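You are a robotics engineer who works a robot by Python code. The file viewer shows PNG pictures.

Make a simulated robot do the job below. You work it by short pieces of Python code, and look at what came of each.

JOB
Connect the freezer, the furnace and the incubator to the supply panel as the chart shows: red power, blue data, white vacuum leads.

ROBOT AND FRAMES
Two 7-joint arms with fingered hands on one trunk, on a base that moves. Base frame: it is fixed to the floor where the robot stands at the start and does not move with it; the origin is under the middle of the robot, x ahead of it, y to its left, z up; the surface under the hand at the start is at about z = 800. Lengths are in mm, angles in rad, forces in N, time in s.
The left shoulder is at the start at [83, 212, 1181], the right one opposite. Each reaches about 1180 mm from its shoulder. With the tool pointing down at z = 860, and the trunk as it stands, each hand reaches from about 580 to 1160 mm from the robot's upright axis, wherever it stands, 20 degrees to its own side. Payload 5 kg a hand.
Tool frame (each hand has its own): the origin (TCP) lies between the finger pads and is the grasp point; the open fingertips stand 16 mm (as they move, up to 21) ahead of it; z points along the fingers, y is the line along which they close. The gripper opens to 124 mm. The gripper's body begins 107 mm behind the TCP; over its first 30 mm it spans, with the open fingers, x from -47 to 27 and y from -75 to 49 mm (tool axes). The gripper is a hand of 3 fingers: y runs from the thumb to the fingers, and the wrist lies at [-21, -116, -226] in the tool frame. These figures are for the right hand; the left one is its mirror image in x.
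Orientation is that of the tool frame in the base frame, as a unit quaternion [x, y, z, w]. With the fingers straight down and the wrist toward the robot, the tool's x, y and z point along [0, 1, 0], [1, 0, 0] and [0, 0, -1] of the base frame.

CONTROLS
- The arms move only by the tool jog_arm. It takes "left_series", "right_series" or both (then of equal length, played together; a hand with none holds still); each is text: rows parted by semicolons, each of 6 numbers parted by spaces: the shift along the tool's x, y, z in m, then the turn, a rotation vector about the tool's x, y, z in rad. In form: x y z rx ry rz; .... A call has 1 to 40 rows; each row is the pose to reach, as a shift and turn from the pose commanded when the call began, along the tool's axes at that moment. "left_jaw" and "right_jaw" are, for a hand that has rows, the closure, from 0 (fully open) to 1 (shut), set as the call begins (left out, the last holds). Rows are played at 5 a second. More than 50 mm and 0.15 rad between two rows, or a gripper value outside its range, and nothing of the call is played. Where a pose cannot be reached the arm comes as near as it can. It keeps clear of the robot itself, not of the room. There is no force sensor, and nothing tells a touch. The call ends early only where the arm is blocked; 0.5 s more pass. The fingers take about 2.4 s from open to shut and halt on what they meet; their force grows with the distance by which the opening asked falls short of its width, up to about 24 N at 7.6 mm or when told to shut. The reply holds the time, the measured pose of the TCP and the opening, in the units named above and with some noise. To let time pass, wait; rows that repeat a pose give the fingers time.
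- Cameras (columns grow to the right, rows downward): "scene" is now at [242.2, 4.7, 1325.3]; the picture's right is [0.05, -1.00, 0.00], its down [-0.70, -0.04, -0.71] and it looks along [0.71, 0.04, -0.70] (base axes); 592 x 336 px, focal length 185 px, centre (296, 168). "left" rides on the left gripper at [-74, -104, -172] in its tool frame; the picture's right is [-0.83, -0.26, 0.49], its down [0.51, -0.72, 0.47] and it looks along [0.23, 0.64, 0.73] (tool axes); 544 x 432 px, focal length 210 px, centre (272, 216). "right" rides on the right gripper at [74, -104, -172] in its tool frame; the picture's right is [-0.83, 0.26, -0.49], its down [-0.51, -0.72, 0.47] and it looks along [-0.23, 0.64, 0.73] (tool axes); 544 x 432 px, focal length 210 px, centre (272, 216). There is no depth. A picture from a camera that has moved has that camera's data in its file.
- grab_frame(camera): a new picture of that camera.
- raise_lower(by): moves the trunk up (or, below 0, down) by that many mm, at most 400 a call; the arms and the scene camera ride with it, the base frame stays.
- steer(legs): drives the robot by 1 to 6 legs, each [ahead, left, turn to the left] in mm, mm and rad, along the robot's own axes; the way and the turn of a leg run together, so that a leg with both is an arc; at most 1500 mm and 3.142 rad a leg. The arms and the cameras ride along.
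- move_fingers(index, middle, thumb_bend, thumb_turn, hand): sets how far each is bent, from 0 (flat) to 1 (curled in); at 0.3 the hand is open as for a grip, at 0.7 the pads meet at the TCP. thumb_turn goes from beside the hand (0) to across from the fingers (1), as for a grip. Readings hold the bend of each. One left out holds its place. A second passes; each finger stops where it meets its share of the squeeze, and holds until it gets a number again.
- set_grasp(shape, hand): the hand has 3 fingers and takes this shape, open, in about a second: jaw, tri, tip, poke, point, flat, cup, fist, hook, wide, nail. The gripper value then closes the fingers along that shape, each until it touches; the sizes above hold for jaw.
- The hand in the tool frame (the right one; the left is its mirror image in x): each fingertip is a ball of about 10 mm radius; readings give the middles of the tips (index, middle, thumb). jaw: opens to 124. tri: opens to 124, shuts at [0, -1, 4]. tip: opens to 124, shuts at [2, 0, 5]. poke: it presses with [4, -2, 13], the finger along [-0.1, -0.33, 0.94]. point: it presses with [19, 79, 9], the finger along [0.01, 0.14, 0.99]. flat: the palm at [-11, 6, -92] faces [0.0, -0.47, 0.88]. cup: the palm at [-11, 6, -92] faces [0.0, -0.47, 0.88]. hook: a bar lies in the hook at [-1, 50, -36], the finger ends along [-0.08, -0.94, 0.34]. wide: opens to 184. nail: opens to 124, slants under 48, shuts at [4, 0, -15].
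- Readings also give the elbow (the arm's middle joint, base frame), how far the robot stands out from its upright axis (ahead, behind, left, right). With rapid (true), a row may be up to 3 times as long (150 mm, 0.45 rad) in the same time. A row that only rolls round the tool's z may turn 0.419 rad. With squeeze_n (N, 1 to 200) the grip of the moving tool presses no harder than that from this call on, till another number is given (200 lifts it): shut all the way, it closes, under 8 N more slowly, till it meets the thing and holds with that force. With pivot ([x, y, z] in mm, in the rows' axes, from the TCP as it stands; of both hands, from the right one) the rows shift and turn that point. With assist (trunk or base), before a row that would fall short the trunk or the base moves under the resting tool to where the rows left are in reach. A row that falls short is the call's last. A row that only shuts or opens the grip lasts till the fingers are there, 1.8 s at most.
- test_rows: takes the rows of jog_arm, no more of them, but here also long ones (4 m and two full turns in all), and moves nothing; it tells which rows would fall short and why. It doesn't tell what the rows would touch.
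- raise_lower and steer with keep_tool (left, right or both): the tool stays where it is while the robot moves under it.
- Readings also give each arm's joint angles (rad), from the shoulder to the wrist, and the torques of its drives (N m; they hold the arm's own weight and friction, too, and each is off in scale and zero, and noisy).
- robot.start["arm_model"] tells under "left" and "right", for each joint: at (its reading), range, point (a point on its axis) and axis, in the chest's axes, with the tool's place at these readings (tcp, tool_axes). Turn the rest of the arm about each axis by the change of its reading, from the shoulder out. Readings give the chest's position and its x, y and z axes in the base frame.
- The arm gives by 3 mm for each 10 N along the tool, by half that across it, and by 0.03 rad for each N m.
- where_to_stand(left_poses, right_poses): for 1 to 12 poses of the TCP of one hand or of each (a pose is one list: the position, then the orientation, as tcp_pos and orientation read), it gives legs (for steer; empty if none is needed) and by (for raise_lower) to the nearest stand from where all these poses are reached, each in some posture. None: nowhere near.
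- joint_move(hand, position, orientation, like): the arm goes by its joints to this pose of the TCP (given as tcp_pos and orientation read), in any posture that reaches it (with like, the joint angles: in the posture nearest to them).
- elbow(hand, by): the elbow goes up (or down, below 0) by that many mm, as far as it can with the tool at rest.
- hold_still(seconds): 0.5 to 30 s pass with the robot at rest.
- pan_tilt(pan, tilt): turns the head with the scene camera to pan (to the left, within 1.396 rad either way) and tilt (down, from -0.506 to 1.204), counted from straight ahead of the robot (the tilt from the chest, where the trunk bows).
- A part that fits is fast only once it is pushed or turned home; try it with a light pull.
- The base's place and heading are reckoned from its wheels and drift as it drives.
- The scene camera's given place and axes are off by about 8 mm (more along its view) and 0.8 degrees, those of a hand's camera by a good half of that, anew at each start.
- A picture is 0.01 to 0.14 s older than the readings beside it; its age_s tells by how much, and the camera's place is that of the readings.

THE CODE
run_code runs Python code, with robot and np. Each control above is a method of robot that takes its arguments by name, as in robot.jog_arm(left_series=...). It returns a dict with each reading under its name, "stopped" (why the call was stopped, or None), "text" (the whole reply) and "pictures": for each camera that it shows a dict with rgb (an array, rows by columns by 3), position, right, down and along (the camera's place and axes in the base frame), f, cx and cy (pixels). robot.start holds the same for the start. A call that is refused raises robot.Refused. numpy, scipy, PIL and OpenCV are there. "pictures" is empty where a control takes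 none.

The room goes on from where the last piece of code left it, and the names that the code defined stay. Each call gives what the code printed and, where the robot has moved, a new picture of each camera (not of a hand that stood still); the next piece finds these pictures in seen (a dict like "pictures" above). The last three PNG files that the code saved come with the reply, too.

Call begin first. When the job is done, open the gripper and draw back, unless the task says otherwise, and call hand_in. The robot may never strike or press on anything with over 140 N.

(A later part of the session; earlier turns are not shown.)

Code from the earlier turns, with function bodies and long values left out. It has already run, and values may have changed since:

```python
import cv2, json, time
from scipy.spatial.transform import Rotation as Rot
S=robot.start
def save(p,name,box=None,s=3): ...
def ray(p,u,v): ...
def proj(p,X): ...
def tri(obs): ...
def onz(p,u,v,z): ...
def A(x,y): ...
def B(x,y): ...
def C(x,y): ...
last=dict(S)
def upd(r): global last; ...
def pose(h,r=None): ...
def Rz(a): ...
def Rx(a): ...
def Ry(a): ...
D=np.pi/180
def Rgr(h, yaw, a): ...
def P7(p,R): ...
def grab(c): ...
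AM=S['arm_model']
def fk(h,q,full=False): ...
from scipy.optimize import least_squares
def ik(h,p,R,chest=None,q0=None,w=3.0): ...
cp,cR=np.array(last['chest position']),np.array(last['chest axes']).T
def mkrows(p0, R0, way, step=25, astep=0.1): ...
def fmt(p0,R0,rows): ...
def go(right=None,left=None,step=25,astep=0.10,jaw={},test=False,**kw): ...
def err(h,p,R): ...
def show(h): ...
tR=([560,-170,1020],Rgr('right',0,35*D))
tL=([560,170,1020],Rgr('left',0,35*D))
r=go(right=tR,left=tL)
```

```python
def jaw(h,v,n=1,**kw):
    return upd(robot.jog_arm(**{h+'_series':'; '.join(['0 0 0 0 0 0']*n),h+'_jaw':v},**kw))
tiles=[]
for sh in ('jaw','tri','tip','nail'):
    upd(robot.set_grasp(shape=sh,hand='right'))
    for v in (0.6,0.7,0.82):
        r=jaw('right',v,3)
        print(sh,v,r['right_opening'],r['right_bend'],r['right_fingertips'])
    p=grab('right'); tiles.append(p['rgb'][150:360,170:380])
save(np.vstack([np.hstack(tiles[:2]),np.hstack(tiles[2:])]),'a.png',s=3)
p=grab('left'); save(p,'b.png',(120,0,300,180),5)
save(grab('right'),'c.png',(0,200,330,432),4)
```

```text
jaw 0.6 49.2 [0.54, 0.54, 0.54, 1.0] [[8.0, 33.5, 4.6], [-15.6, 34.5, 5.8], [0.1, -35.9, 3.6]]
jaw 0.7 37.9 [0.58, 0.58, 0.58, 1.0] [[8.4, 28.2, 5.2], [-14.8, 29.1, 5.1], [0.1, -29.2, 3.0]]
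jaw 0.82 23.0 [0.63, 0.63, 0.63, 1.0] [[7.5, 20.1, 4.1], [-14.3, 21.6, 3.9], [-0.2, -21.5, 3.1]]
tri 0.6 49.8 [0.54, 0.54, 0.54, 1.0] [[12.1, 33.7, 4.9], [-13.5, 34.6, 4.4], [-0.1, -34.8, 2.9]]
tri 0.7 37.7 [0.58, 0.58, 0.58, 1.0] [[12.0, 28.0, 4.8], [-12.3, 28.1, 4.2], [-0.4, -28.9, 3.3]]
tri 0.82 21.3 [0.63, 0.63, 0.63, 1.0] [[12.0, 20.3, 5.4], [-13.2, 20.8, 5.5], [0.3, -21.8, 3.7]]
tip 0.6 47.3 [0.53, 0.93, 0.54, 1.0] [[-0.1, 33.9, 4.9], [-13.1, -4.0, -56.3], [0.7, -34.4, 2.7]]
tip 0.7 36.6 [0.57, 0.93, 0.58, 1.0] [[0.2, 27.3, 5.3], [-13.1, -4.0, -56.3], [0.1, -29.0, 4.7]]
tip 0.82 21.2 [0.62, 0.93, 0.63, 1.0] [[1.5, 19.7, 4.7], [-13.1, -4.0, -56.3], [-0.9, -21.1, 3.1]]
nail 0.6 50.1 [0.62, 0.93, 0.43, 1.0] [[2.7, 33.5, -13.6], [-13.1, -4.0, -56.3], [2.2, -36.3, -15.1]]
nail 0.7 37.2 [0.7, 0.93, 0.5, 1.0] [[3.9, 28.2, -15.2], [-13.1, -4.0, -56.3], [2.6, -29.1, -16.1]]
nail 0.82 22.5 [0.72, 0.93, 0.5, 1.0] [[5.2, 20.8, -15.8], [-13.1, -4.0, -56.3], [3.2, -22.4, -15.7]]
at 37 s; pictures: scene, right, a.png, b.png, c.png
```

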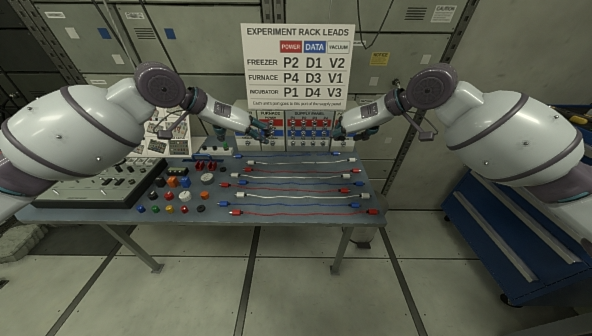

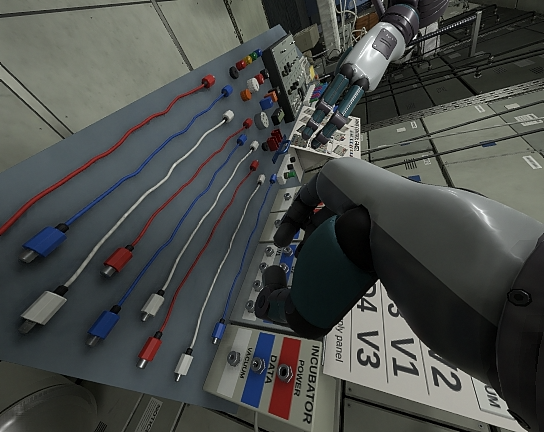

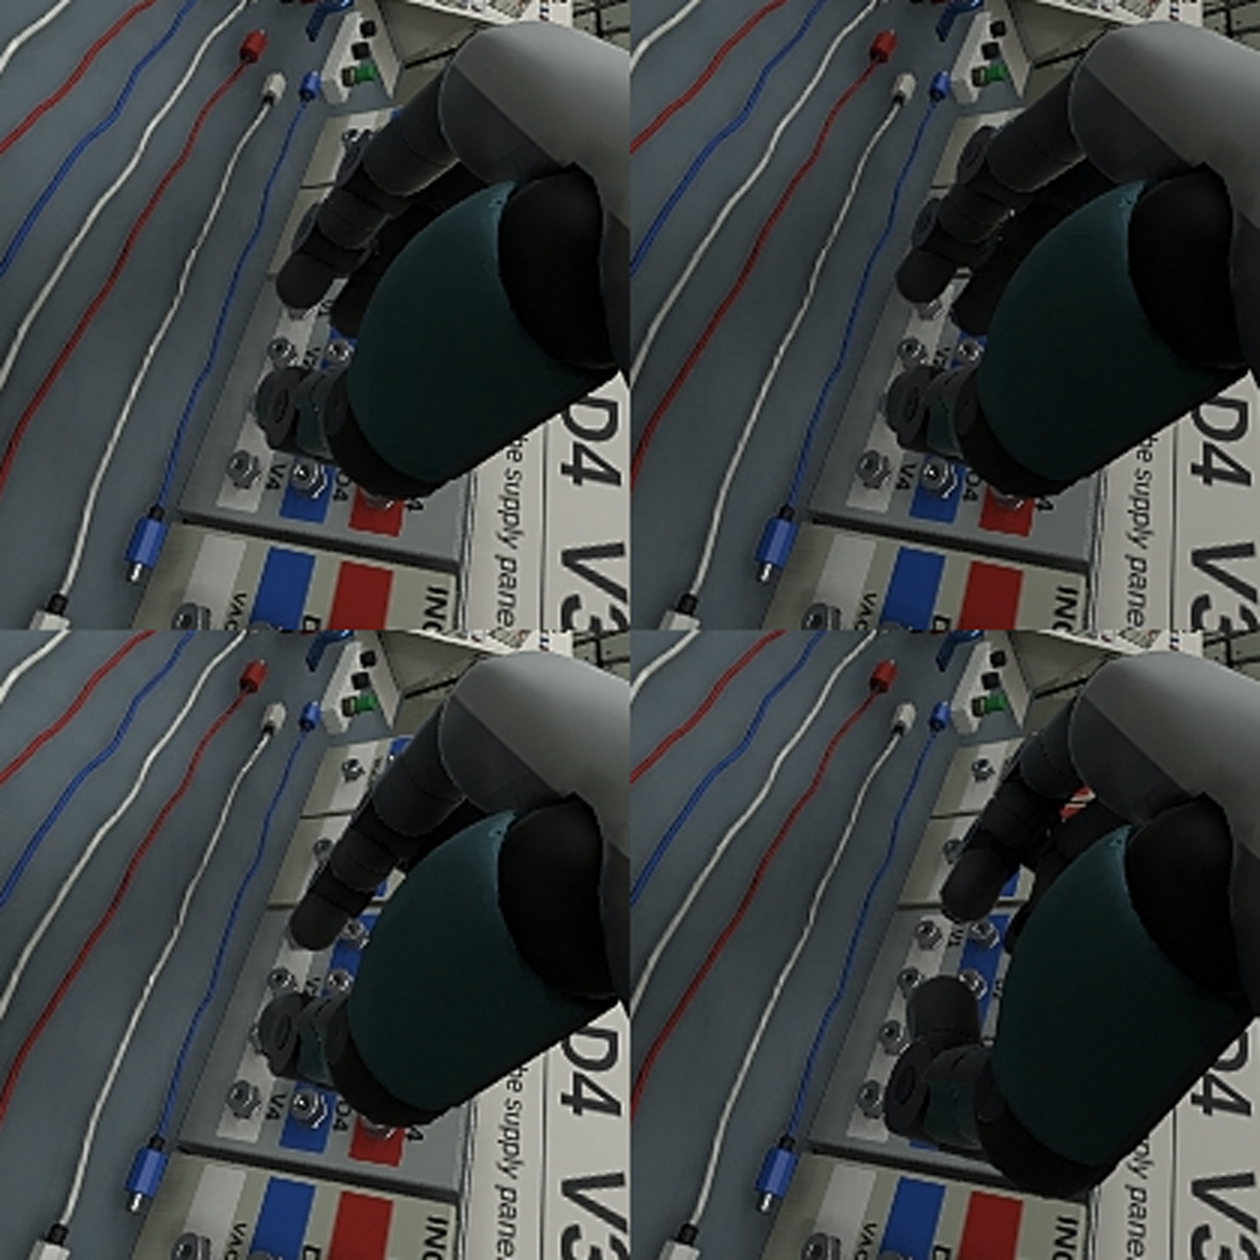

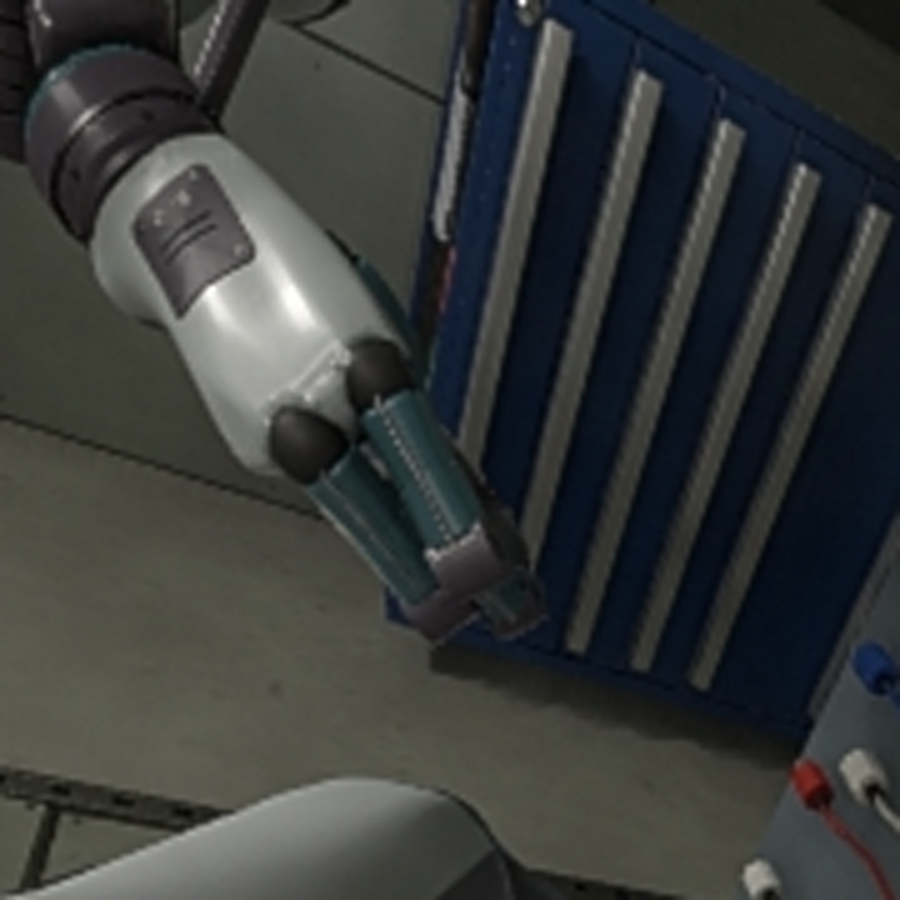

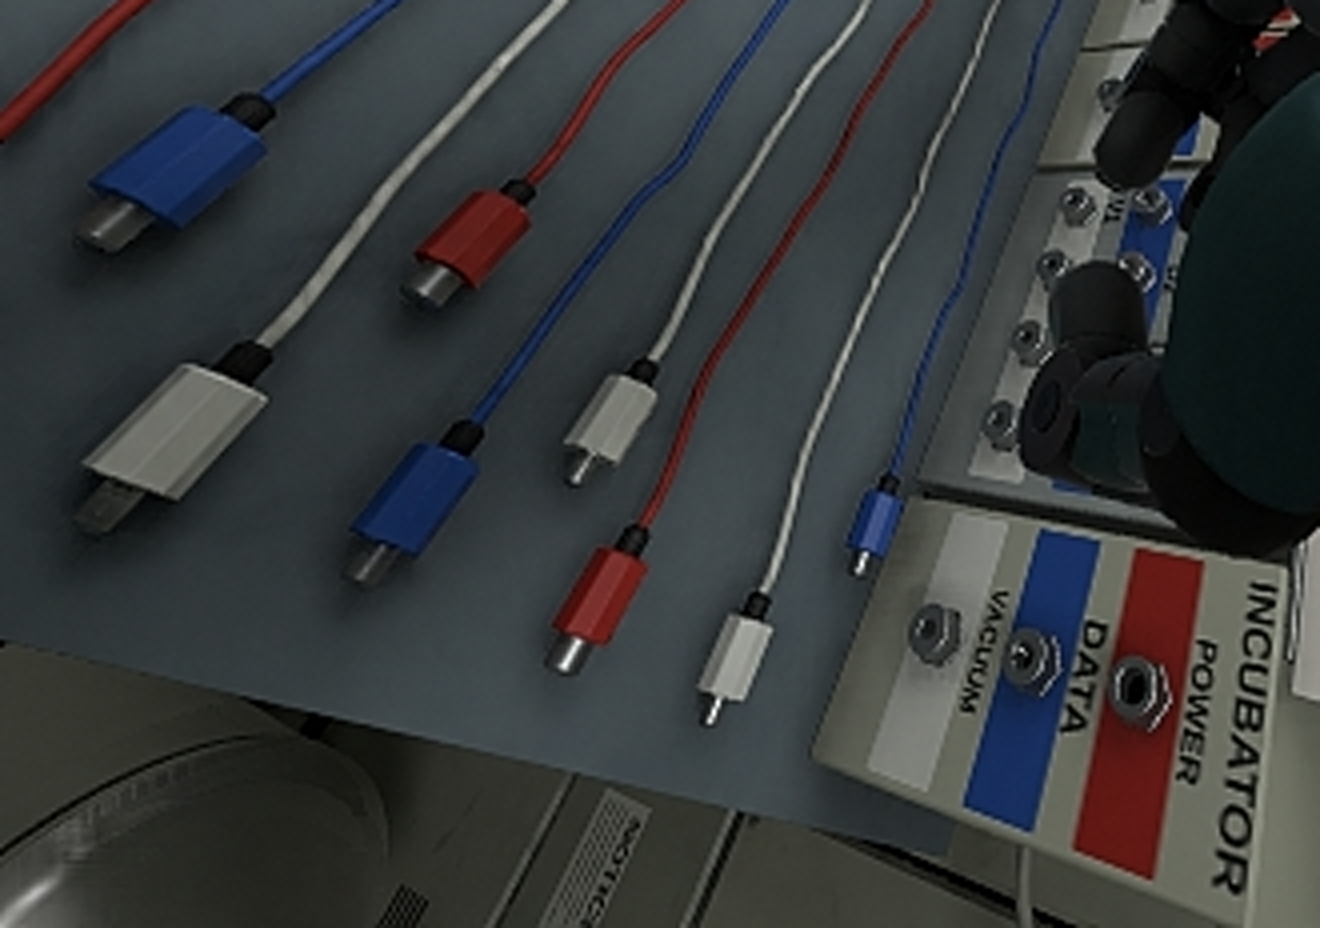

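```python
import pickle
CAL=[]
def snap(c,n=1):
    # picture(s) with the readings that belong to it
    ps=[grab(c) for i in range(n)]
    p=dict(ps[-1]); p['rgb']=np.mean([q['rgb'].astype(np.float32) for q in ps],0).round().astype(np.uint8)
    p['cam']=c; p['poses']={h:pose(h) for h in ('left','right')}
    p['tips']={h:np.array(last[h+'_fingertips']) for h in ('left','right')}
    return p
def still(s=0.5): return upd(robot.hold_still(seconds=s))
upd(robot.set_grasp(shape='tip',hand='right')); upd(robot.set_grasp(shape='tip',hand='left'))
PARK={'left':([520,330,1060],Rgr('left',0,35*D)),'right':([520,-330,1060],Rgr('right',0,35*D))}
go(left=PARK['left'],right=([600,-170,1020],Rgr('right',0,35*D)),jaw={'left':0.8,'right':0.8})
CP=[([690,-170,960],0,35,0),([720,-120,900],0,45,0),([720,-20,900],0,60,0),([720,80,930],20,60,0),([700,-60,1000],-30,60,0),([700,60,1000],-45,40,0),([680,-60,960],-80,10,0),([650,-150,980],-90,0,-25),([660,60,980],-70,20,-25),([690,-200,950],-25,70,0),([690,-80,980],-10,80,0)]
def Rcal(h,yaw,a,b):
    s=1 if h=='right' else -1
    return Rgr(h,s*yaw*D,a*D)@Rx(b*D)
for p,yaw,a,b in CP:
    R=Rcal('right',yaw,a,b); q,e,m,el=ik('right',p,R)
    cam=np.array(p)+R@[74,-104,-172]; wr=np.array(p)+R@[-21,-116,-226]
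    print(p,yaw,a,b,round(e,1),round(m,2),'cam',cam.round(),'wrist',wr.round(),'el',el.round())
```

```text
[690, -170, 960] 0 35 0 0.0 0.94 cam [ 531. -274. 1058.] wrist [ 578. -286. 1157.] el [ 221. -521. 1041.]
[720, -120, 900] 0 45 0 0.0 0.94 cam [ 546. -224.  969.] wrist [ 575. -236. 1075.] el [ 222. -487.  984.]
[720, -20, 900] 0 60 0 0.0 0.85 cam [ 534. -124.  922.] wrist [ 535. -136. 1031.] el [ 229. -444.  945.]
[720, 80, 930] 20 60 0 0.0 0.84 cam [581. -81. 952.] wrist [ 586.  -92. 1061.] el [ 272. -389.  964.]
[700, -60, 1000] -30 60 0 0.0 0.68 cam [ 487.  -57. 1022.] wrist [ 482.  -68. 1131.] el [ 270. -440. 1016.]
[700, 60, 1000] -45 40 0 0.0 0.67 cam [ 508.  105. 1084.] wrist [ 527.   69. 1187.] el [ 344. -330. 1126.]
[680, -60, 960] -80 10 0 0.0 0.64 cam [ 560.   23. 1117.] wrist [ 563.  -62. 1186.] el [ 310. -424. 1146.]
[650, -150, 980] -90 0 -25 0.0 0.55 cam [ 483.  -76. 1092.] wrist [ 449. -171. 1136.] el [ 211. -535. 1049.]
[660, 60, 980] -70 20 -25 0.0 0.7 cam [ 466.  104. 1060.] wrist [ 460.   23. 1134.] el [ 307. -383. 1040.]
[690, -200, 950] -25 70 0 0.0 0.6 cam [ 477. -215.  939.] wrist [ 455. -218. 1047.] el [ 152. -521.  934.]
[690, -80, 980] -10 80 0 0.0 0.61 cam [ 492. -151.  937.] wrist [ 454. -156. 1040.] el [ 177. -476.  911.]
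at 41 s; pictures: scene, right, left
```

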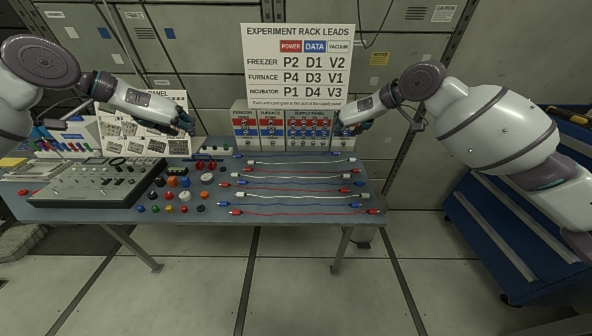

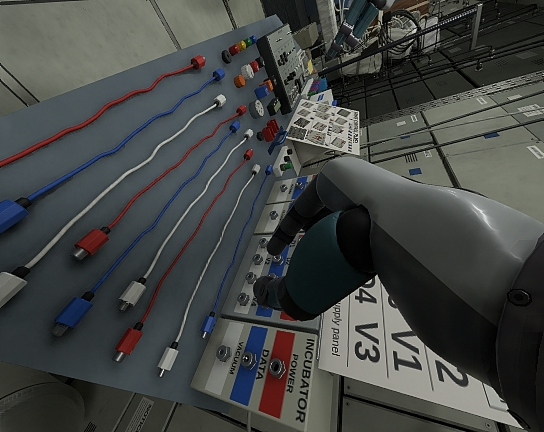

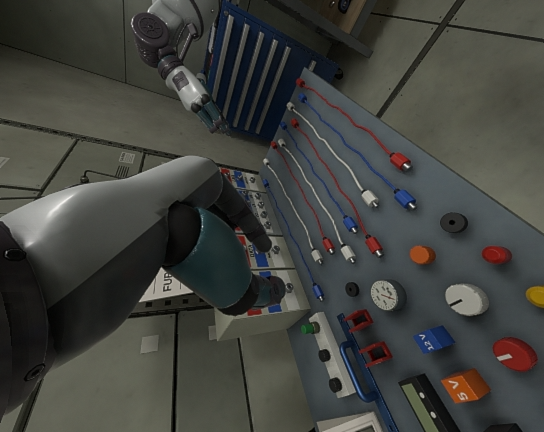

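```python
def sheet(ps,name,cols=4,s=0.75):
    ims=[p['rgb'] if isinstance(p,dict) else p for p in ps]
    while len(ims)%cols: ims.append(np.zeros_like(ims[0]))
    save(np.vstack([np.hstack(ims[i:i+cols]) for i in range(0,len(ims),cols)]),name,s=s)
for p,yaw,a,b in CP:
    t=(p,Rcal('right',yaw,a,b)); r=go(right=t)
    if r['stopped']: break
    still(); CAL.append(snap('right',3)); print(err('right',*t),last['chest position'],last['right_elbow'])
sheet(CAL,'a.png',3,0.9)
```

```text
(array([-1.8, -1.9, -0.3]), array([ 0.001,  0.   , -0.002])) [-134.7, 0.2, 1191.1] [221.9, -508.1, 1016.8]
(array([ 1.4,  1.5, -0.9]), array([ 0.   , -0.006,  0.   ])) [-133.7, 0.4, 1191.3] [223.7, -483.7, 977.5]
(array([-0.9, -0.3,  0. ]), array([-0.002,  0.004, -0.001])) [-133.8, 0.2, 1191.3] [224.0, -436.3, 928.8]
(array([ 0.9,  0.1, -0.6]), array([-0.002,  0.003,  0.005])) [-135.2, 0.2, 1190.6] [273.4, -395.2, 972.0]
(array([-1.3,  1.1, -0.4]), array([-0.003, -0.003,  0.003])) [-135.2, 0.2, 1190.6] [254.0, -394.1, 936.2]
(array([ 1.2, -0.2,  0.7]), array([ 0.008,  0.001, -0.001])) [-135.3, 0.1, 1190.8] [309.2, -244.2, 960.3]
(array([ 0.1, -0.1,  1.7]), array([-0.001,  0.001, -0.003])) [-135.3, -0.5, 1191.3] [285.7, -301.2, 936.0]
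(array([ 0.1, -1.3, -1.4]), array([-0.004, -0.004, -0.002])) [-135.4, -0.5, 1191.3] [187.8, -393.9, 855.7]
(array([-1.6,  0.3,  0.9]), array([ 0.004,  0.004, -0.   ])) [-135.3, -0.3, 1191.5] [260.3, -292.3, 893.5]
(array([1. , 0.7, 0.3]), array([-0.003, -0.001,  0.003])) [-134.7, -0.2, 1190.5] [164.5, -543.7, 977.8]
(array([ 0.4, -1.7,  0.9]), array([ 0.   , -0.006, -0.004])) [-134.2, -0.6, 1191.3] [192.8, -507.2, 967.2]
at 66 s; pictures: scene, right, left, a.png
```

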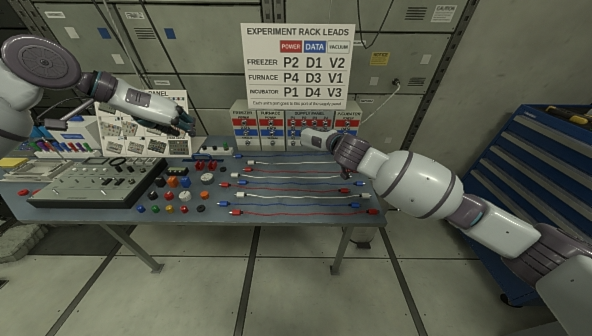

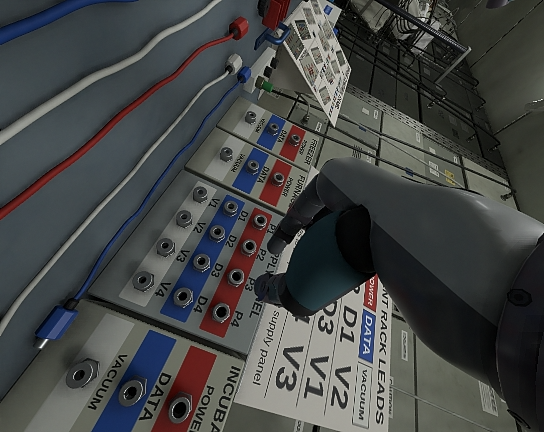

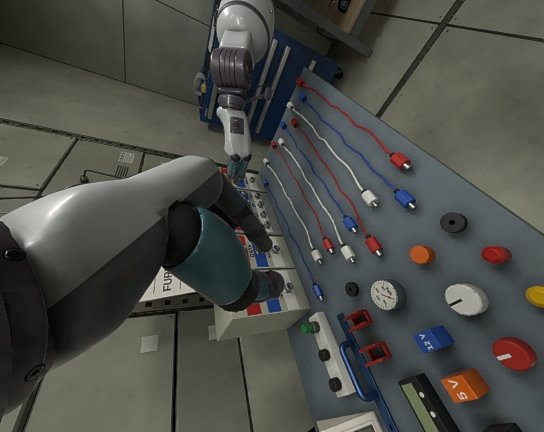

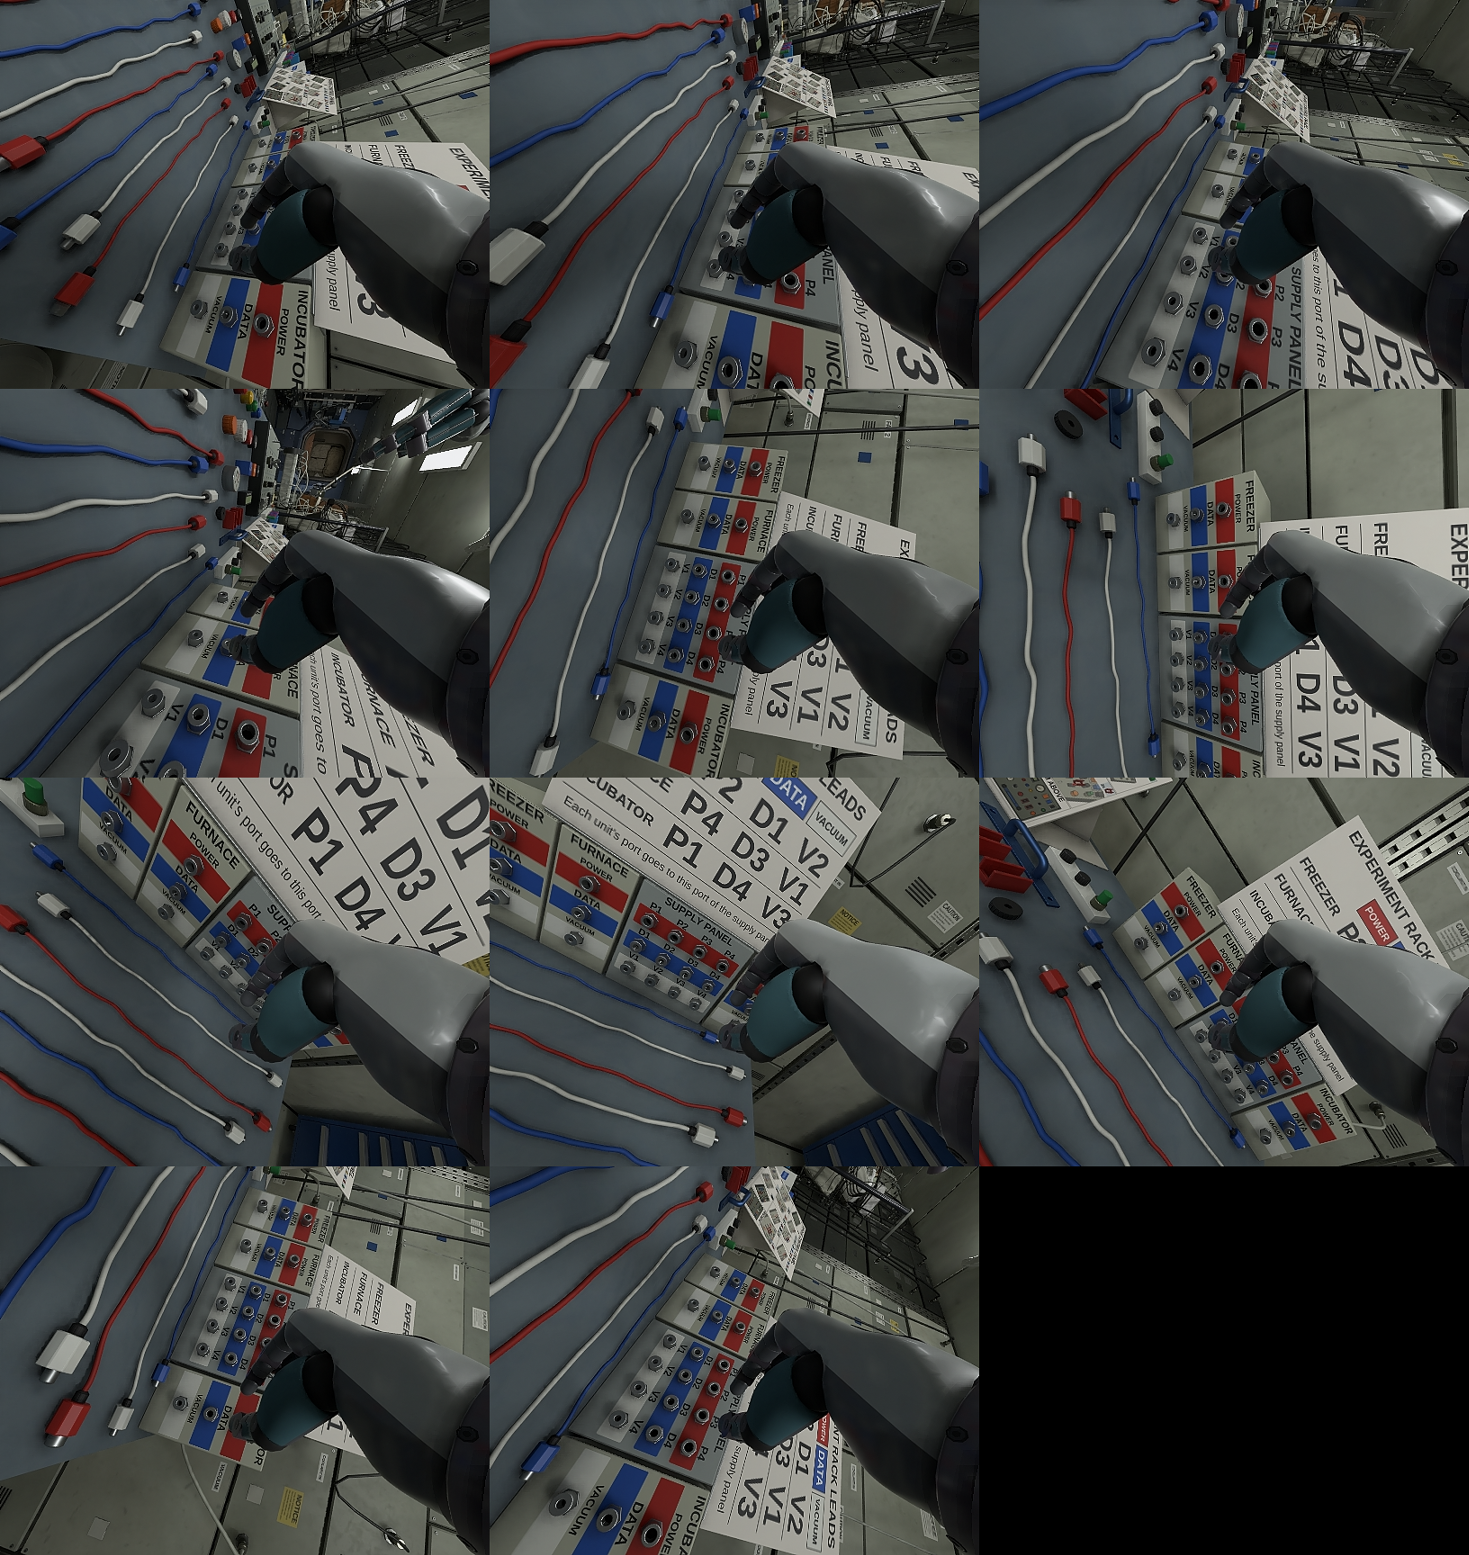

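```python
go(right=([600,-200,1020],Rgr('right',0,45*D))); go(right=PARK['right'])
go(left=([600,170,1020],Rgr('left',0,35*D)))
for p,yaw,a,b in CP:
    t=([p[0],-p[1],p[2]],Rcal('left',yaw,a,b)); r=go(left=t)
    if r['stopped']: break
    still(); CAL.append(snap('left',3)); print(err('left',*t),last['chest position'],last['left_elbow'])
go(left=([600,200,1020],Rgr('left',0,45*D))); go(left=PARK['left'])
pickle.dump(CAL,open('cal.pkl','wb'))
def rect(p,x0,s=2,y0=310,y1=-310,z0=1130,z1=790,interp=cv2.INTER_CUBIC):
    ys=y0-np.arange(int((y0-y1)*s))/s; zs=z0-np.arange(int((z0-z1)*s))/s
    Y,Z=np.meshgrid(ys,zs); X=np.stack([np.zeros_like(Y)+(x0(Y,Z) if callable(x0) else x0),Y,Z],-1)
    uv=proj(p,X).astype(np.float32)
    uv[((X-p['position'])@p['along'])<20]=-100
    return cv2.remap(p['rgb'],uv[...,0]-0.5,uv[...,1]-0.5,interp)
sheet([rect(CAL[i],805,1.2) for i in (4,7,10,15,18,21)],'a.png',2,1)
```

```text
(array([0.1, 1.5, 0.8]), array([-0.004, -0.003, -0.001])) [-133.1, -0.1, 1191.0] [222.0, 514.3, 1030.2]
(array([-0.5, -1.3, -1.8]), array([ 0.003,  0.003, -0.001])) [-133.2, -0.2, 1191.1] [220.6, 492.0, 990.2]
(array([-0.7,  1.5, -0.5]), array([0.002, 0.002, 0.001])) [-133.3, -0.2, 1191.1] [229.4, 442.8, 940.0]
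(array([-0.3, -1.3,  0.9]), array([0.007, 0.002, 0.001])) [-134.2, -0.1, 1191.3] [276.4, 404.7, 984.1]
(array([ 0.4,  0.5, -2.4]), array([-0.009, -0.002, -0.003])) [-134.4, 0.1, 1191.1] [260.2, 404.9, 953.4]
(array([-2. ,  0.7,  2.5]), array([ 0.002,  0.001, -0.   ])) [-134.4, 0.1, 1191.1] [313.1, 250.5, 969.6]
(array([ 1.8, -1.6, -2.6]), array([-0.001, -0.003,  0.003])) [-134.3, 0.1, 1190.6] [290.4, 316.9, 948.3]
(array([0.7, 1.6, 2.7]), array([ 0.001, -0.002,  0.002])) [-134.4, 0.3, 1190.6] [188.8, 407.3, 869.8]
(array([-0.3, -1.5, -0.9]), array([ 0.003,  0.004, -0.003])) [-134.1, -0.8, 1190.9] [266.0, 305.8, 904.5]
(array([-1.5, -0.1, -1.3]), array([-0.004, -0.003, -0.003])) [-134.6, -0.2, 1190.6] [171.7, 548.6, 992.3]
(array([ 2.3,  2.3, -1.1]), array([ 0.003, -0.001, -0.   ])) [-135.4, -0.5, 1190.6] [196.1, 513.4, 977.8]
at 102 s; pictures: scene, right, a.png
```

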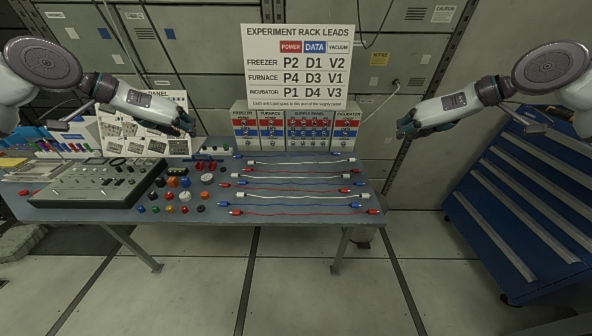

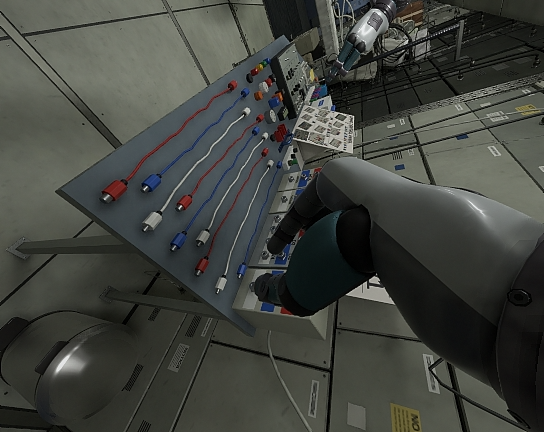

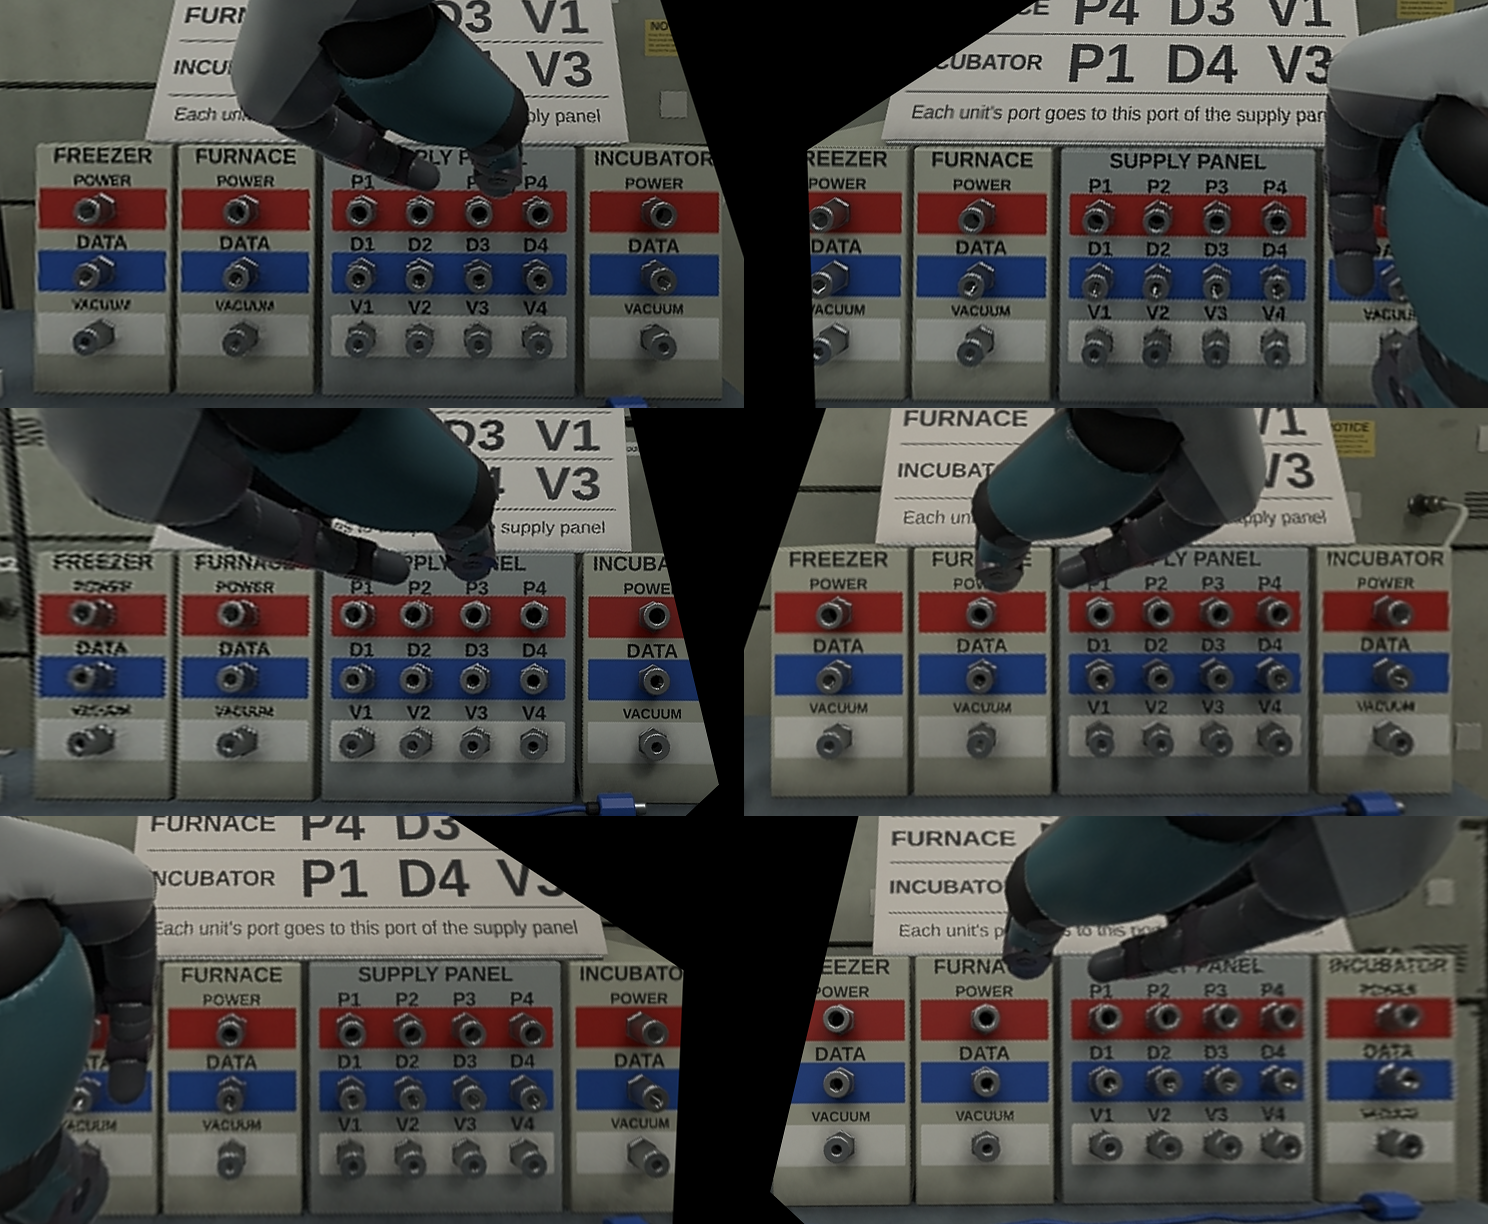

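```python
for p in CAL[::3]:
    t,R=p['poses'][p['cam']]
    print(p['cam'],R.T@(p['position']-t),R.T@p['along'],R.T@p['right'])
CORR={'left':np.zeros(6),'right':np.zeros(6),'scene':np.zeros(6)}
def camR(p):
    M=np.stack([p['right'],p['down'],p['along']],1); U,_,Vt=np.linalg.svd(M); return U@Vt
def fix(p,c=None):
    c=CORR[p['cam']] if c is None else c
    R=camR(p); q=dict(p); q['position']=p['position']+R@c[:3]; R=R@Rot.from_rotvec(c[3:6]).as_matrix()
    q['right'],q['down'],q['along']=R.T; return q
HM=np.zeros((432,544),np.uint8)
cv2.fillPoly(HM,[np.array([(246,280),(262,240),(285,195),(320,153),(370,155),(440,178),(544,215),(544,432),(490,420),(440,355),(380,290),(340,305),(305,328),(260,312)])],255)
MASK={'right':HM,'left':HM[:,::-1].copy()}
s=2.0
def yz2px(y,z): return (310-y)*s,(1130-z)*s
r4=rect(CAL[4],805,s); r15=rect(CAL[15],805,s)
save(np.vstack([r4[200:],r15[200:]]),'a.png',s=1)
```

```text
right [  72.369 -106.758 -172.748] [-0.233  0.641  0.731] [-0.831  0.259 -0.492]
right [  73.588 -104.958 -173.325] [-0.232  0.641  0.732] [-0.83   0.263 -0.493]
right [  73.188 -102.33  -172.905] [-0.231  0.642  0.731] [-0.831  0.26  -0.491]
right [  72.834 -103.945 -170.419] [-0.231  0.642  0.731] [-0.829  0.263 -0.493]
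left [ -74.291 -103.209 -172.171] [0.232 0.642 0.731] [-0.829 -0.263  0.494]
left [ -73.758 -104.354 -172.846] [0.233 0.64  0.732] [-0.829 -0.262  0.493]
left [ -73.305 -103.702 -174.09 ] [0.234 0.641 0.731] [-0.828 -0.262  0.495]
left [ -72.743 -104.566 -172.203] [0.23  0.641 0.732] [-0.831 -0.262  0.491]
at 102 s; pictures: a.png
```

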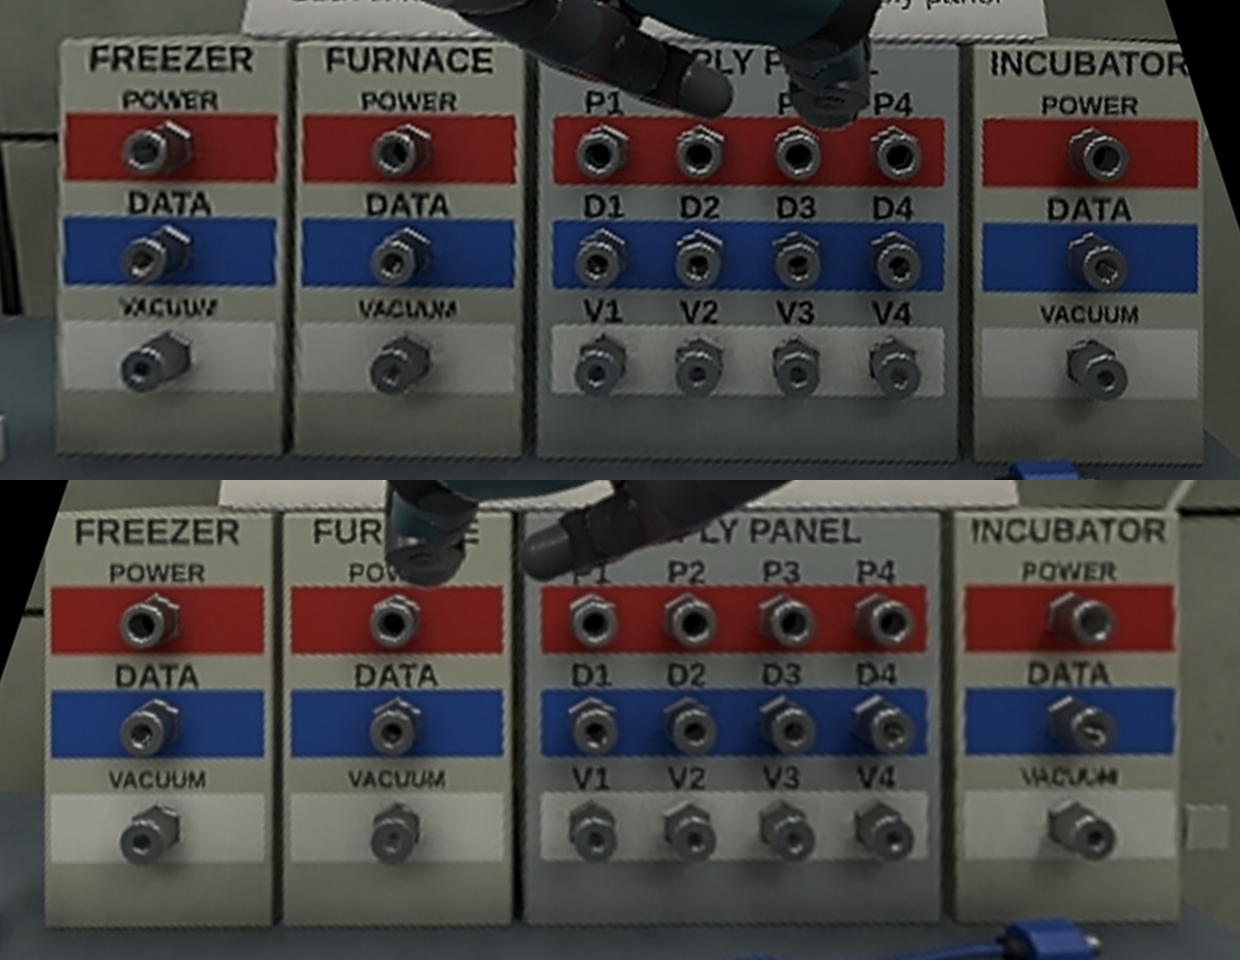

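```python
def rectm(p,x0,s=2,**k):
    q=dict(p); m=np.where(MASK[p['cam']]>0,0,255).astype(np.uint8); m[:2]=0;m[-2:]=0;m[:,:2]=0;m[:,-2:]=0
    q['rgb']=m
    return rect(q,x0,s,interp=cv2.INTER_NEAREST,**k)
# patches: (ref index, cx, cy, hw, hh) in the 2 px/mm rectified pictures
F=[]
def add(ref,x,y,hw,hh): F.append((ref,x,y+200-(480 if ref==15 else 0),hw,hh))
for x in (268,312,508,942-4,992): add(4,x,202,18,42); add(4,x,305,18,42)
add(4,561,202,14,42); add(4,561,305,14,42); add(4,1185,205,14,42);add(4,1185,305,14,42)
add(15,62,672,16,42); add(15,62,772,16,42)
add(15,120,532,45,18); add(15,200,532,45,18); add(4,370,62,45,18); add(4,450,62,45,18)
add(15,1015,532,45,18); add(15,1120,532,45,18); add(15,810,530,55,16)
add(15,157,573,52,13); add(4,408,101,52,13); add(4,1090,105,52,13)
add(15,157,678,48,16); add(4,408,205,48,16); add(4,1090,210,48,16)
add(15,157,779,52,12); add(4,408,309,52,12); add(4,1090,314,52,12)
for x in (603,700,796,893): add(4,x,208,26,16); add(4,x,311,26,15)
REF={4:r4,15:r15}
def match(p,tmpl,cx,cy,img,msk,rad):
    hh,hw=tmpl.shape[0]//2,tmpl.shape[1]//2
    x0,y0=int(round(cx))-hw-rad,int(round(cy))-hh-rad
    pad=100
    I=cv2.copyMakeBorder(img,pad,pad,pad,pad,0);M=cv2.copyMakeBorder(msk,pad,pad,pad,pad,0)
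    sub=I[y0+pad:y0+pad+2*(hh+rad),x0+pad:x0+pad+2*(hw+rad)]
    c=cv2.matchTemplate(sub,tmpl,cv2.TM_CCOEFF_NORMED)
    _,mx,_,(i,j)=cv2.minMaxLoc(c)
    if i in(0,c.shape[1]-1) or j in (0,c.shape[0]-1): return None
    if M[y0+pad+j:y0+pad+j+2*hh,x0+pad+i:x0+pad+i+2*hw].min()==0: return None
    di=0.5*(c[j,i-1]-c[j,i+1])/(c[j,i-1]-2*c[j,i]+c[j,i+1]); dj=0.5*(c[j-1,i]-c[j+1,i])/(c[j-1,i]-2*c[j,i]+c[j+1,i])
    return x0+i+di+hw,y0+j+dj+hh,mx
bl=lambda im:cv2.GaussianBlur(im,(0,0),1.5)
TM=[bl(REF[r])[y-hh:y+hh,x-hw:x+hw] for r,x,y,hw,hh in F]
OBS=[]
for n,p in enumerate(CAL):
    img=bl(rect(p,805,2));msk=rectm(p,805,2)
    for k,(r,x,y,hw,hh) in enumerate(F):
        m=match(p,TM[k],x,y,img,msk,40)
        if m and m[2]>0.82:
            uv=proj(p,[805,310-m[0]/2,1130-m[1]/2]); OBS.append((n,k,uv[0],uv[1]))
OBS=np.array(OBS); print(len(OBS),np.bincount(OBS[:,0].astype(int)))
CT={}
for h in ('left','right'):
    ps=[p for p in CAL if p['cam']==h]
    CT[h]=(np.mean([p['poses'][h][1].T@(p['position']-p['poses'][h][0]) for p in ps],0),Rot.from_matrix([p['poses'][h][1].T@camR(p) for p in ps]).mean().as_matrix())
def fromtcp(p):
    t,R=p['poses'][p['cam']];q=dict(p);q['position']=t+R@CT[p['cam']][0];q['right'],q['down'],q['along']=(R@CT[p['cam']][1]).T;return q
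def BA(ims,OBS,X0):
    ni=OBS[:,0].astype(int);ki=OBS[:,1].astype(int)
    def res(x):
        c={'right':x[:6],'left':x[6:12]};X=x[12:].reshape(-1,3);out=np.zeros((len(OBS),2))
        for n,p in enumerate(ims):
            m=ni==n
            if m.any(): out[m]=proj(fix(p,c[p['cam']]),X[ki[m]])-OBS[m,2:]
        return np.r_[out.ravel(),(X-X0).ravel()*1e-3]
    so=least_squares(res,np.r_[np.zeros(12),X0.ravel()],loss='soft_l1',f_scale=0.5,x_scale='jac',max_nfev=40)
    e=so.fun[:2*len(OBS)].reshape(-1,2)
    return so.x,e
X0=np.array([[805,310-x/2,1130-y/2] for r,x,y,hw,hh in F])
for name,ims in (('given',CAL),('tcp',[fromtcp(p) for p in CAL])):
    x,e=BA(ims,OBS,X0); n=np.linalg.norm(e,axis=1)
    print(name,'median',np.median(n),'p90',np.percentile(n,90),x[:12])
    print([round(float(np.median(n[OBS[:,0]==i])),2) for i in range(len(CAL))])
    if name=='given': xg,eg=x,e
print(xg[12:].reshape(-1,3))
```

```text
419 [ 9  4  4  7 37 26 19 24 26 28 28  9  5  4  4 35 27 17 25 26 26 29]
given median 0.4439060361176917 p90 0.9640912582122685 [-2.765 -3.75  -1.25   0.003  0.012 -0.01   3.748 -1.254 -5.294  0.006 -0.001  0.001]
[1.42, 0.64, 1.4, 0.58, 0.42, 0.47, 1.06, 0.6, 0.59, 0.14, 0.37, 0.59, 0.49, 0.4, 0.41, 0.45, 0.76, 0.61, 0.29, 0.27, 0.22, 0.35]
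tcp median 0.498954948044902 p90 0.9132192853682013 [-1.141 -3.306 -0.557  0.004  0.008 -0.008  3.807 -0.837 -4.333  0.007 -0.002  0.002]
[0.43, 0.41, 0.39, 0.26, 0.6, 0.43, 0.57, 0.66, 0.54, 0.21, 0.23, 0.2, 0.67, 0.41, 0.68, 0.38, 0.39, 1.01, 0.91, 0.43, 0.5, 0.49]
[[ 803.363  181.577  928.415]
 [ 803.901  181.11   876.544]
 [ 803.876  159.768  928.372]
 [ 804.048  159.152  876.647]
 [ 803.515   60.796  929.559]
 [ 803.715   60.043  877.752]
 [ 802.039 -154.163  931.144]
 [ 802.198 -154.397  880.028]
 [ 802.7   -181.567  931.44 ]
 [ 802.559 -181.578  880.3  ]
 [ 803.007   33.85   929.831]
 [ 803.008   33.572  878.293]
 [ 803.61  -277.805  930.352]
 [ 803.132 -277.397  880.685]
 [ 802.276  278.31   929.566]
 [ 803.34   278.629  879.097]
 [ 801.508  249.233  999.791]
 [ 802.277  209.384  999.6  ]
 [ 802.075  130.284  998.901]
 [ 802.798   90.491  999.053]
 [ 803.311 -202.927  999.918]
 [ 802.433 -256.073  999.884]
 [ 800.55   -96.65  1001.537]
 [ 801.156  230.725  979.25 ]
 [ 804.462  112.306  978.834]
 [ 804.233 -231.362  979.752]
 [ 802.763  231.157  926.467]
 [ 803.246  110.903  927.295]
 [ 802.437 -230.032  927.831]
 [ 802.681  231.064  875.478]
 [ 803.443  110.365  875.225]
 [ 802.398 -230.011  876.191]
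 [ 802.943   12.776  926.924]
 [ 803.169   12.269  875.536]
 [ 801.964  -35.541  927.619]
 [ 802.532  -36.098  876.273]
 [ 802.54   -83.613  927.613]
 [ 802.358  -83.992  876.515]
 [ 802.122 -131.769  928.134]
 [ 802.536 -132.335  876.775]]
at 102 s; pictures: none, as the robot has not moved
```

```python
def fromT(p,t,R):
    q=dict(p);q['position']=t+R@CT[p['cam']][0];q['right'],q['down'],q['along']=(R@CT[p['cam']][1]).T;return q
def avgcam(p):
    a=fromtcp(p);q=dict(p);q['position']=(a['position']+p['position'])/2
    R=Rot.from_matrix([camR(a),camR(p)]).mean().as_matrix();q['right'],q['down'],q['along']=R.T;return q
def perturb(p,d):
    # d: shift (base) and turn (base) about the TCP
    t=p['poses'][p['cam']][0];Q=Rot.from_rotvec(d[3:]).as_matrix();q=dict(p)
    q['position']=t+d[:3]+Q@(p['position']-t);q['right'],q['down'],q['along']=(Q@camR(p)).T;return q
from scipy.sparse import lil_matrix
def BA2(ims,OBS,X0,sp=0.8,sr=0.002):
    ni=OBS[:,0].astype(int);ki=OBS[:,1].astype(int);N=len(ims)
    def un(x):
        YZ=x[15+6*N:].reshape(-1,2); X=np.c_[x[12]+x[13]*YZ[:,0]/1000+x[14]*(YZ[:,1]-900)/1000,YZ]
        return {'right':x[:6],'left':x[6:12]},x[15:15+6*N].reshape(N,6),X
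    def res(x):
        c,d,X=un(x);out=np.zeros((len(OBS),2))
        for n,p in enumerate(ims):
            m=ni==n
            if m.any(): out[m]=proj(perturb(fix(p,c[p['cam']]),d[n]),X[ki[m]])-OBS[m,2:]
        out/=0.2
        nn=np.linalg.norm(out,axis=1,keepdims=True)+1e-9
        out=out/nn*np.sqrt(np.log1p((nn/1.5)**2))*1.5
        return np.r_[out.ravel(),(d/[sp,sp,sp,sr,sr,sr]).ravel(),(X-X0)[:,1:].ravel()*1e-3]
    so=least_squares(res,np.r_[(xg[:12]+x[:12])/2,803,0,0,np.zeros(6*N),X0[:,1:].ravel()],x_scale='jac',max_nfev=25)
    c,d,X=un(so.x)
    e=np.zeros((len(OBS),2))
    for n,p in enumerate(ims):
        m=ni==n
        if m.any(): e[m]=proj(perturb(fix(p,c[p['cam']]),d[n]),X[ki[m]])-OBS[m,2:]
    return c,d,X,e,so.x[12:15]
AV=[avgcam(p) for p in CAL]
t0=time.time();c,d,XF,e,PL=BA2(AV,OBS,xg[12:].reshape(-1,3));print(time.time()-t0)
n=np.linalg.norm(e,axis=1);print(np.median(n),np.percentile(n,90),c,PL)
for i,p in enumerate(CAL):
    h=p['cam'];q=perturb(fix(AV[i],c[h]),d[i])
    t,R=p['poses'][h];loc=R@(CT[h][0]+CT[h][1]@c[h][:3])
    def tcpof(q):
        Rt=camR(q)@(CT[h][1]@Rot.from_rotvec(c[h][3:]).as_matrix()).T
        return q['position']-Rt@(CT[h][0]+CT[h][1]@c[h][:3]),Rt
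    tv,Rv=tcpof(q);tg,Rg=tcpof(fix(p,c[h]))
    if (OBS[:,0]==i).sum()>15: print(i,'tcp-vis',(t-tv).round(1),Rot.from_matrix(R@Rv.T).as_rotvec(),'given-vis',(tg-tv).round(1),Rot.from_matrix(Rg@Rv.T).as_rotvec())
```

```text
4.061048746109009
0.06097050571227229 0.14334200050730883 {'right': array([-0.456, -3.04 , -0.606,  0.004,  0.006, -0.008]), 'left': array([ 4.574, -0.751, -4.494,  0.007, -0.004,  0.002])} [802.643   1.03   -1.795]
4 tcp-vis [ 0.1 -0.4  1. ] [-0.001  0.001 -0.001] given-vis [ 1.  -0.3 -0.4] [-0.    -0.     0.001]
5 tcp-vis [ 0.6 -0.7  0.3] [ 0.001 -0.    -0.   ] given-vis [0.4 0.1 0.6] [ 0.001 -0.     0.001]
6 tcp-vis [-0.9 -0.1 -0.2] [-0.     0.001  0.001] given-vis [1.3 0.4 0.8] [ 0.002 -0.001  0.   ]
7 tcp-vis [-0.5  1.2  0.3] [-0.001 -0.002 -0.   ] given-vis [ 0.8  1.1 -0.1] [-0.001  0.001 -0.   ]
8 tcp-vis [0.6 0.6 0.6] [-0.002 -0.    -0.001] given-vis [-0.1  0.9 -0.9] [0.    0.001 0.002]
9 tcp-vis [-0.7  0.   0. ] [ 0.001 -0.    -0.002] given-vis [0.9 0.  0.1] [-0. -0. -0.]
10 tcp-vis [ 0.6  0.6 -0.2] [-0.001  0.     0.   ] given-vis [ 0.1 -0.   0.5] [-0.    -0.001 -0.   ]
15 tcp-vis [-0.2 -0.2  0.4] [ 0.     0.001 -0.002] given-vis [-0.4  0.1  0.8] [ 0.001 -0.001 -0.001]
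16 tcp-vis [ 0.8 -0.3 -0.6] [-0.001 -0.001 -0.   ] given-vis [ 0.1 -0.7 -1.1] [-0.002 -0.    -0.   ]
17 tcp-vis [0.4 0.8 0.9] [ 0.  0. -0.] given-vis [-0.8  1.  -0.7] [-0. -0.  0.]
18 tcp-vis [-0.3 -0.4 -1.6] [-0.001  0.001 -0.001] given-vis [-0.6  0.7  0.1] [0.002 0.001 0.001]
19 tcp-vis [-0.4  0.6 -0. ] [ 0.001 -0.    -0.   ] given-vis [-0.4  0.  -0.1] [ 0.001 -0.001  0.001]
20 tcp-vis [-0.4  0.2 -0.7] [ 0.    -0.001  0.   ] given-vis [-0.4  0.2 -0.1] [ 0.001  0.001 -0.   ]
21 tcp-vis [-1.  -0.5 -0.1] [-0.    -0.    -0.001] given-vis [-0.4 -0.   0.5] [-0.001  0.002 -0.001]
at 102 s; pictures: none, as the robot has not moved
```

```python
CORR.update(c)
RF=[perturb(fix(AV[i]),d[i]) for i in range(len(CAL))]
def face(y,z): return PL[0]+PL[1]*y/1000+PL[2]*(z-900)/1000
def stack(off,s,idx=None,**k):
    acc=0;w=0;acc2=0
    for i,p in enumerate(RF):
        if idx is not None and i not in idx: continue
        f=lambda Y,Z:face(Y,Z)-off
        im=rect(p,f,s,**k).astype(float);m=(rectm(p,f,s,**k)>0).astype(float)
        ys=k.get('y0',310)-np.arange(im.shape[1])/s;zs=k.get('z0',1130)-np.arange(im.shape[0])/s
        Y,Z=np.meshgrid(ys,zs);v=np.stack([f(Y,Z),Y,Z],-1)-p['position'];dist=np.linalg.norm(v,axis=-1)
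        dep=np.maximum(v@p['along'],1)
        area=(v[...,0]/dep**3)*1e5
        wt=(m*area**2*(v[...,0]/dist)**4)[...,None]
        acc=acc+im*wt;w=w+wt;acc2=acc2+im**2*wt
    mu=acc/np.maximum(w,1e-9)
    return mu,np.sqrt(np.maximum(acc2/np.maximum(w,1e-9)-mu**2,0)),w
tiles=[]
for off in (11,13,15,17,19,21):
    mu,sd,w=stack(off,4,y0=35,y1=-60,z0=975,z1=828)
    tiles.append(np.clip(mu*1.7,0,255).astype(np.uint8))
sheet(tiles,'a.png',3,1)
mu,sd,w=stack(0,2.4,z0=1020,z1=790); save(np.clip(mu*1.5,0,255).astype(np.uint8),'b.png',s=1)
```

```text
at 102 s; pictures: a.png, b.png
```

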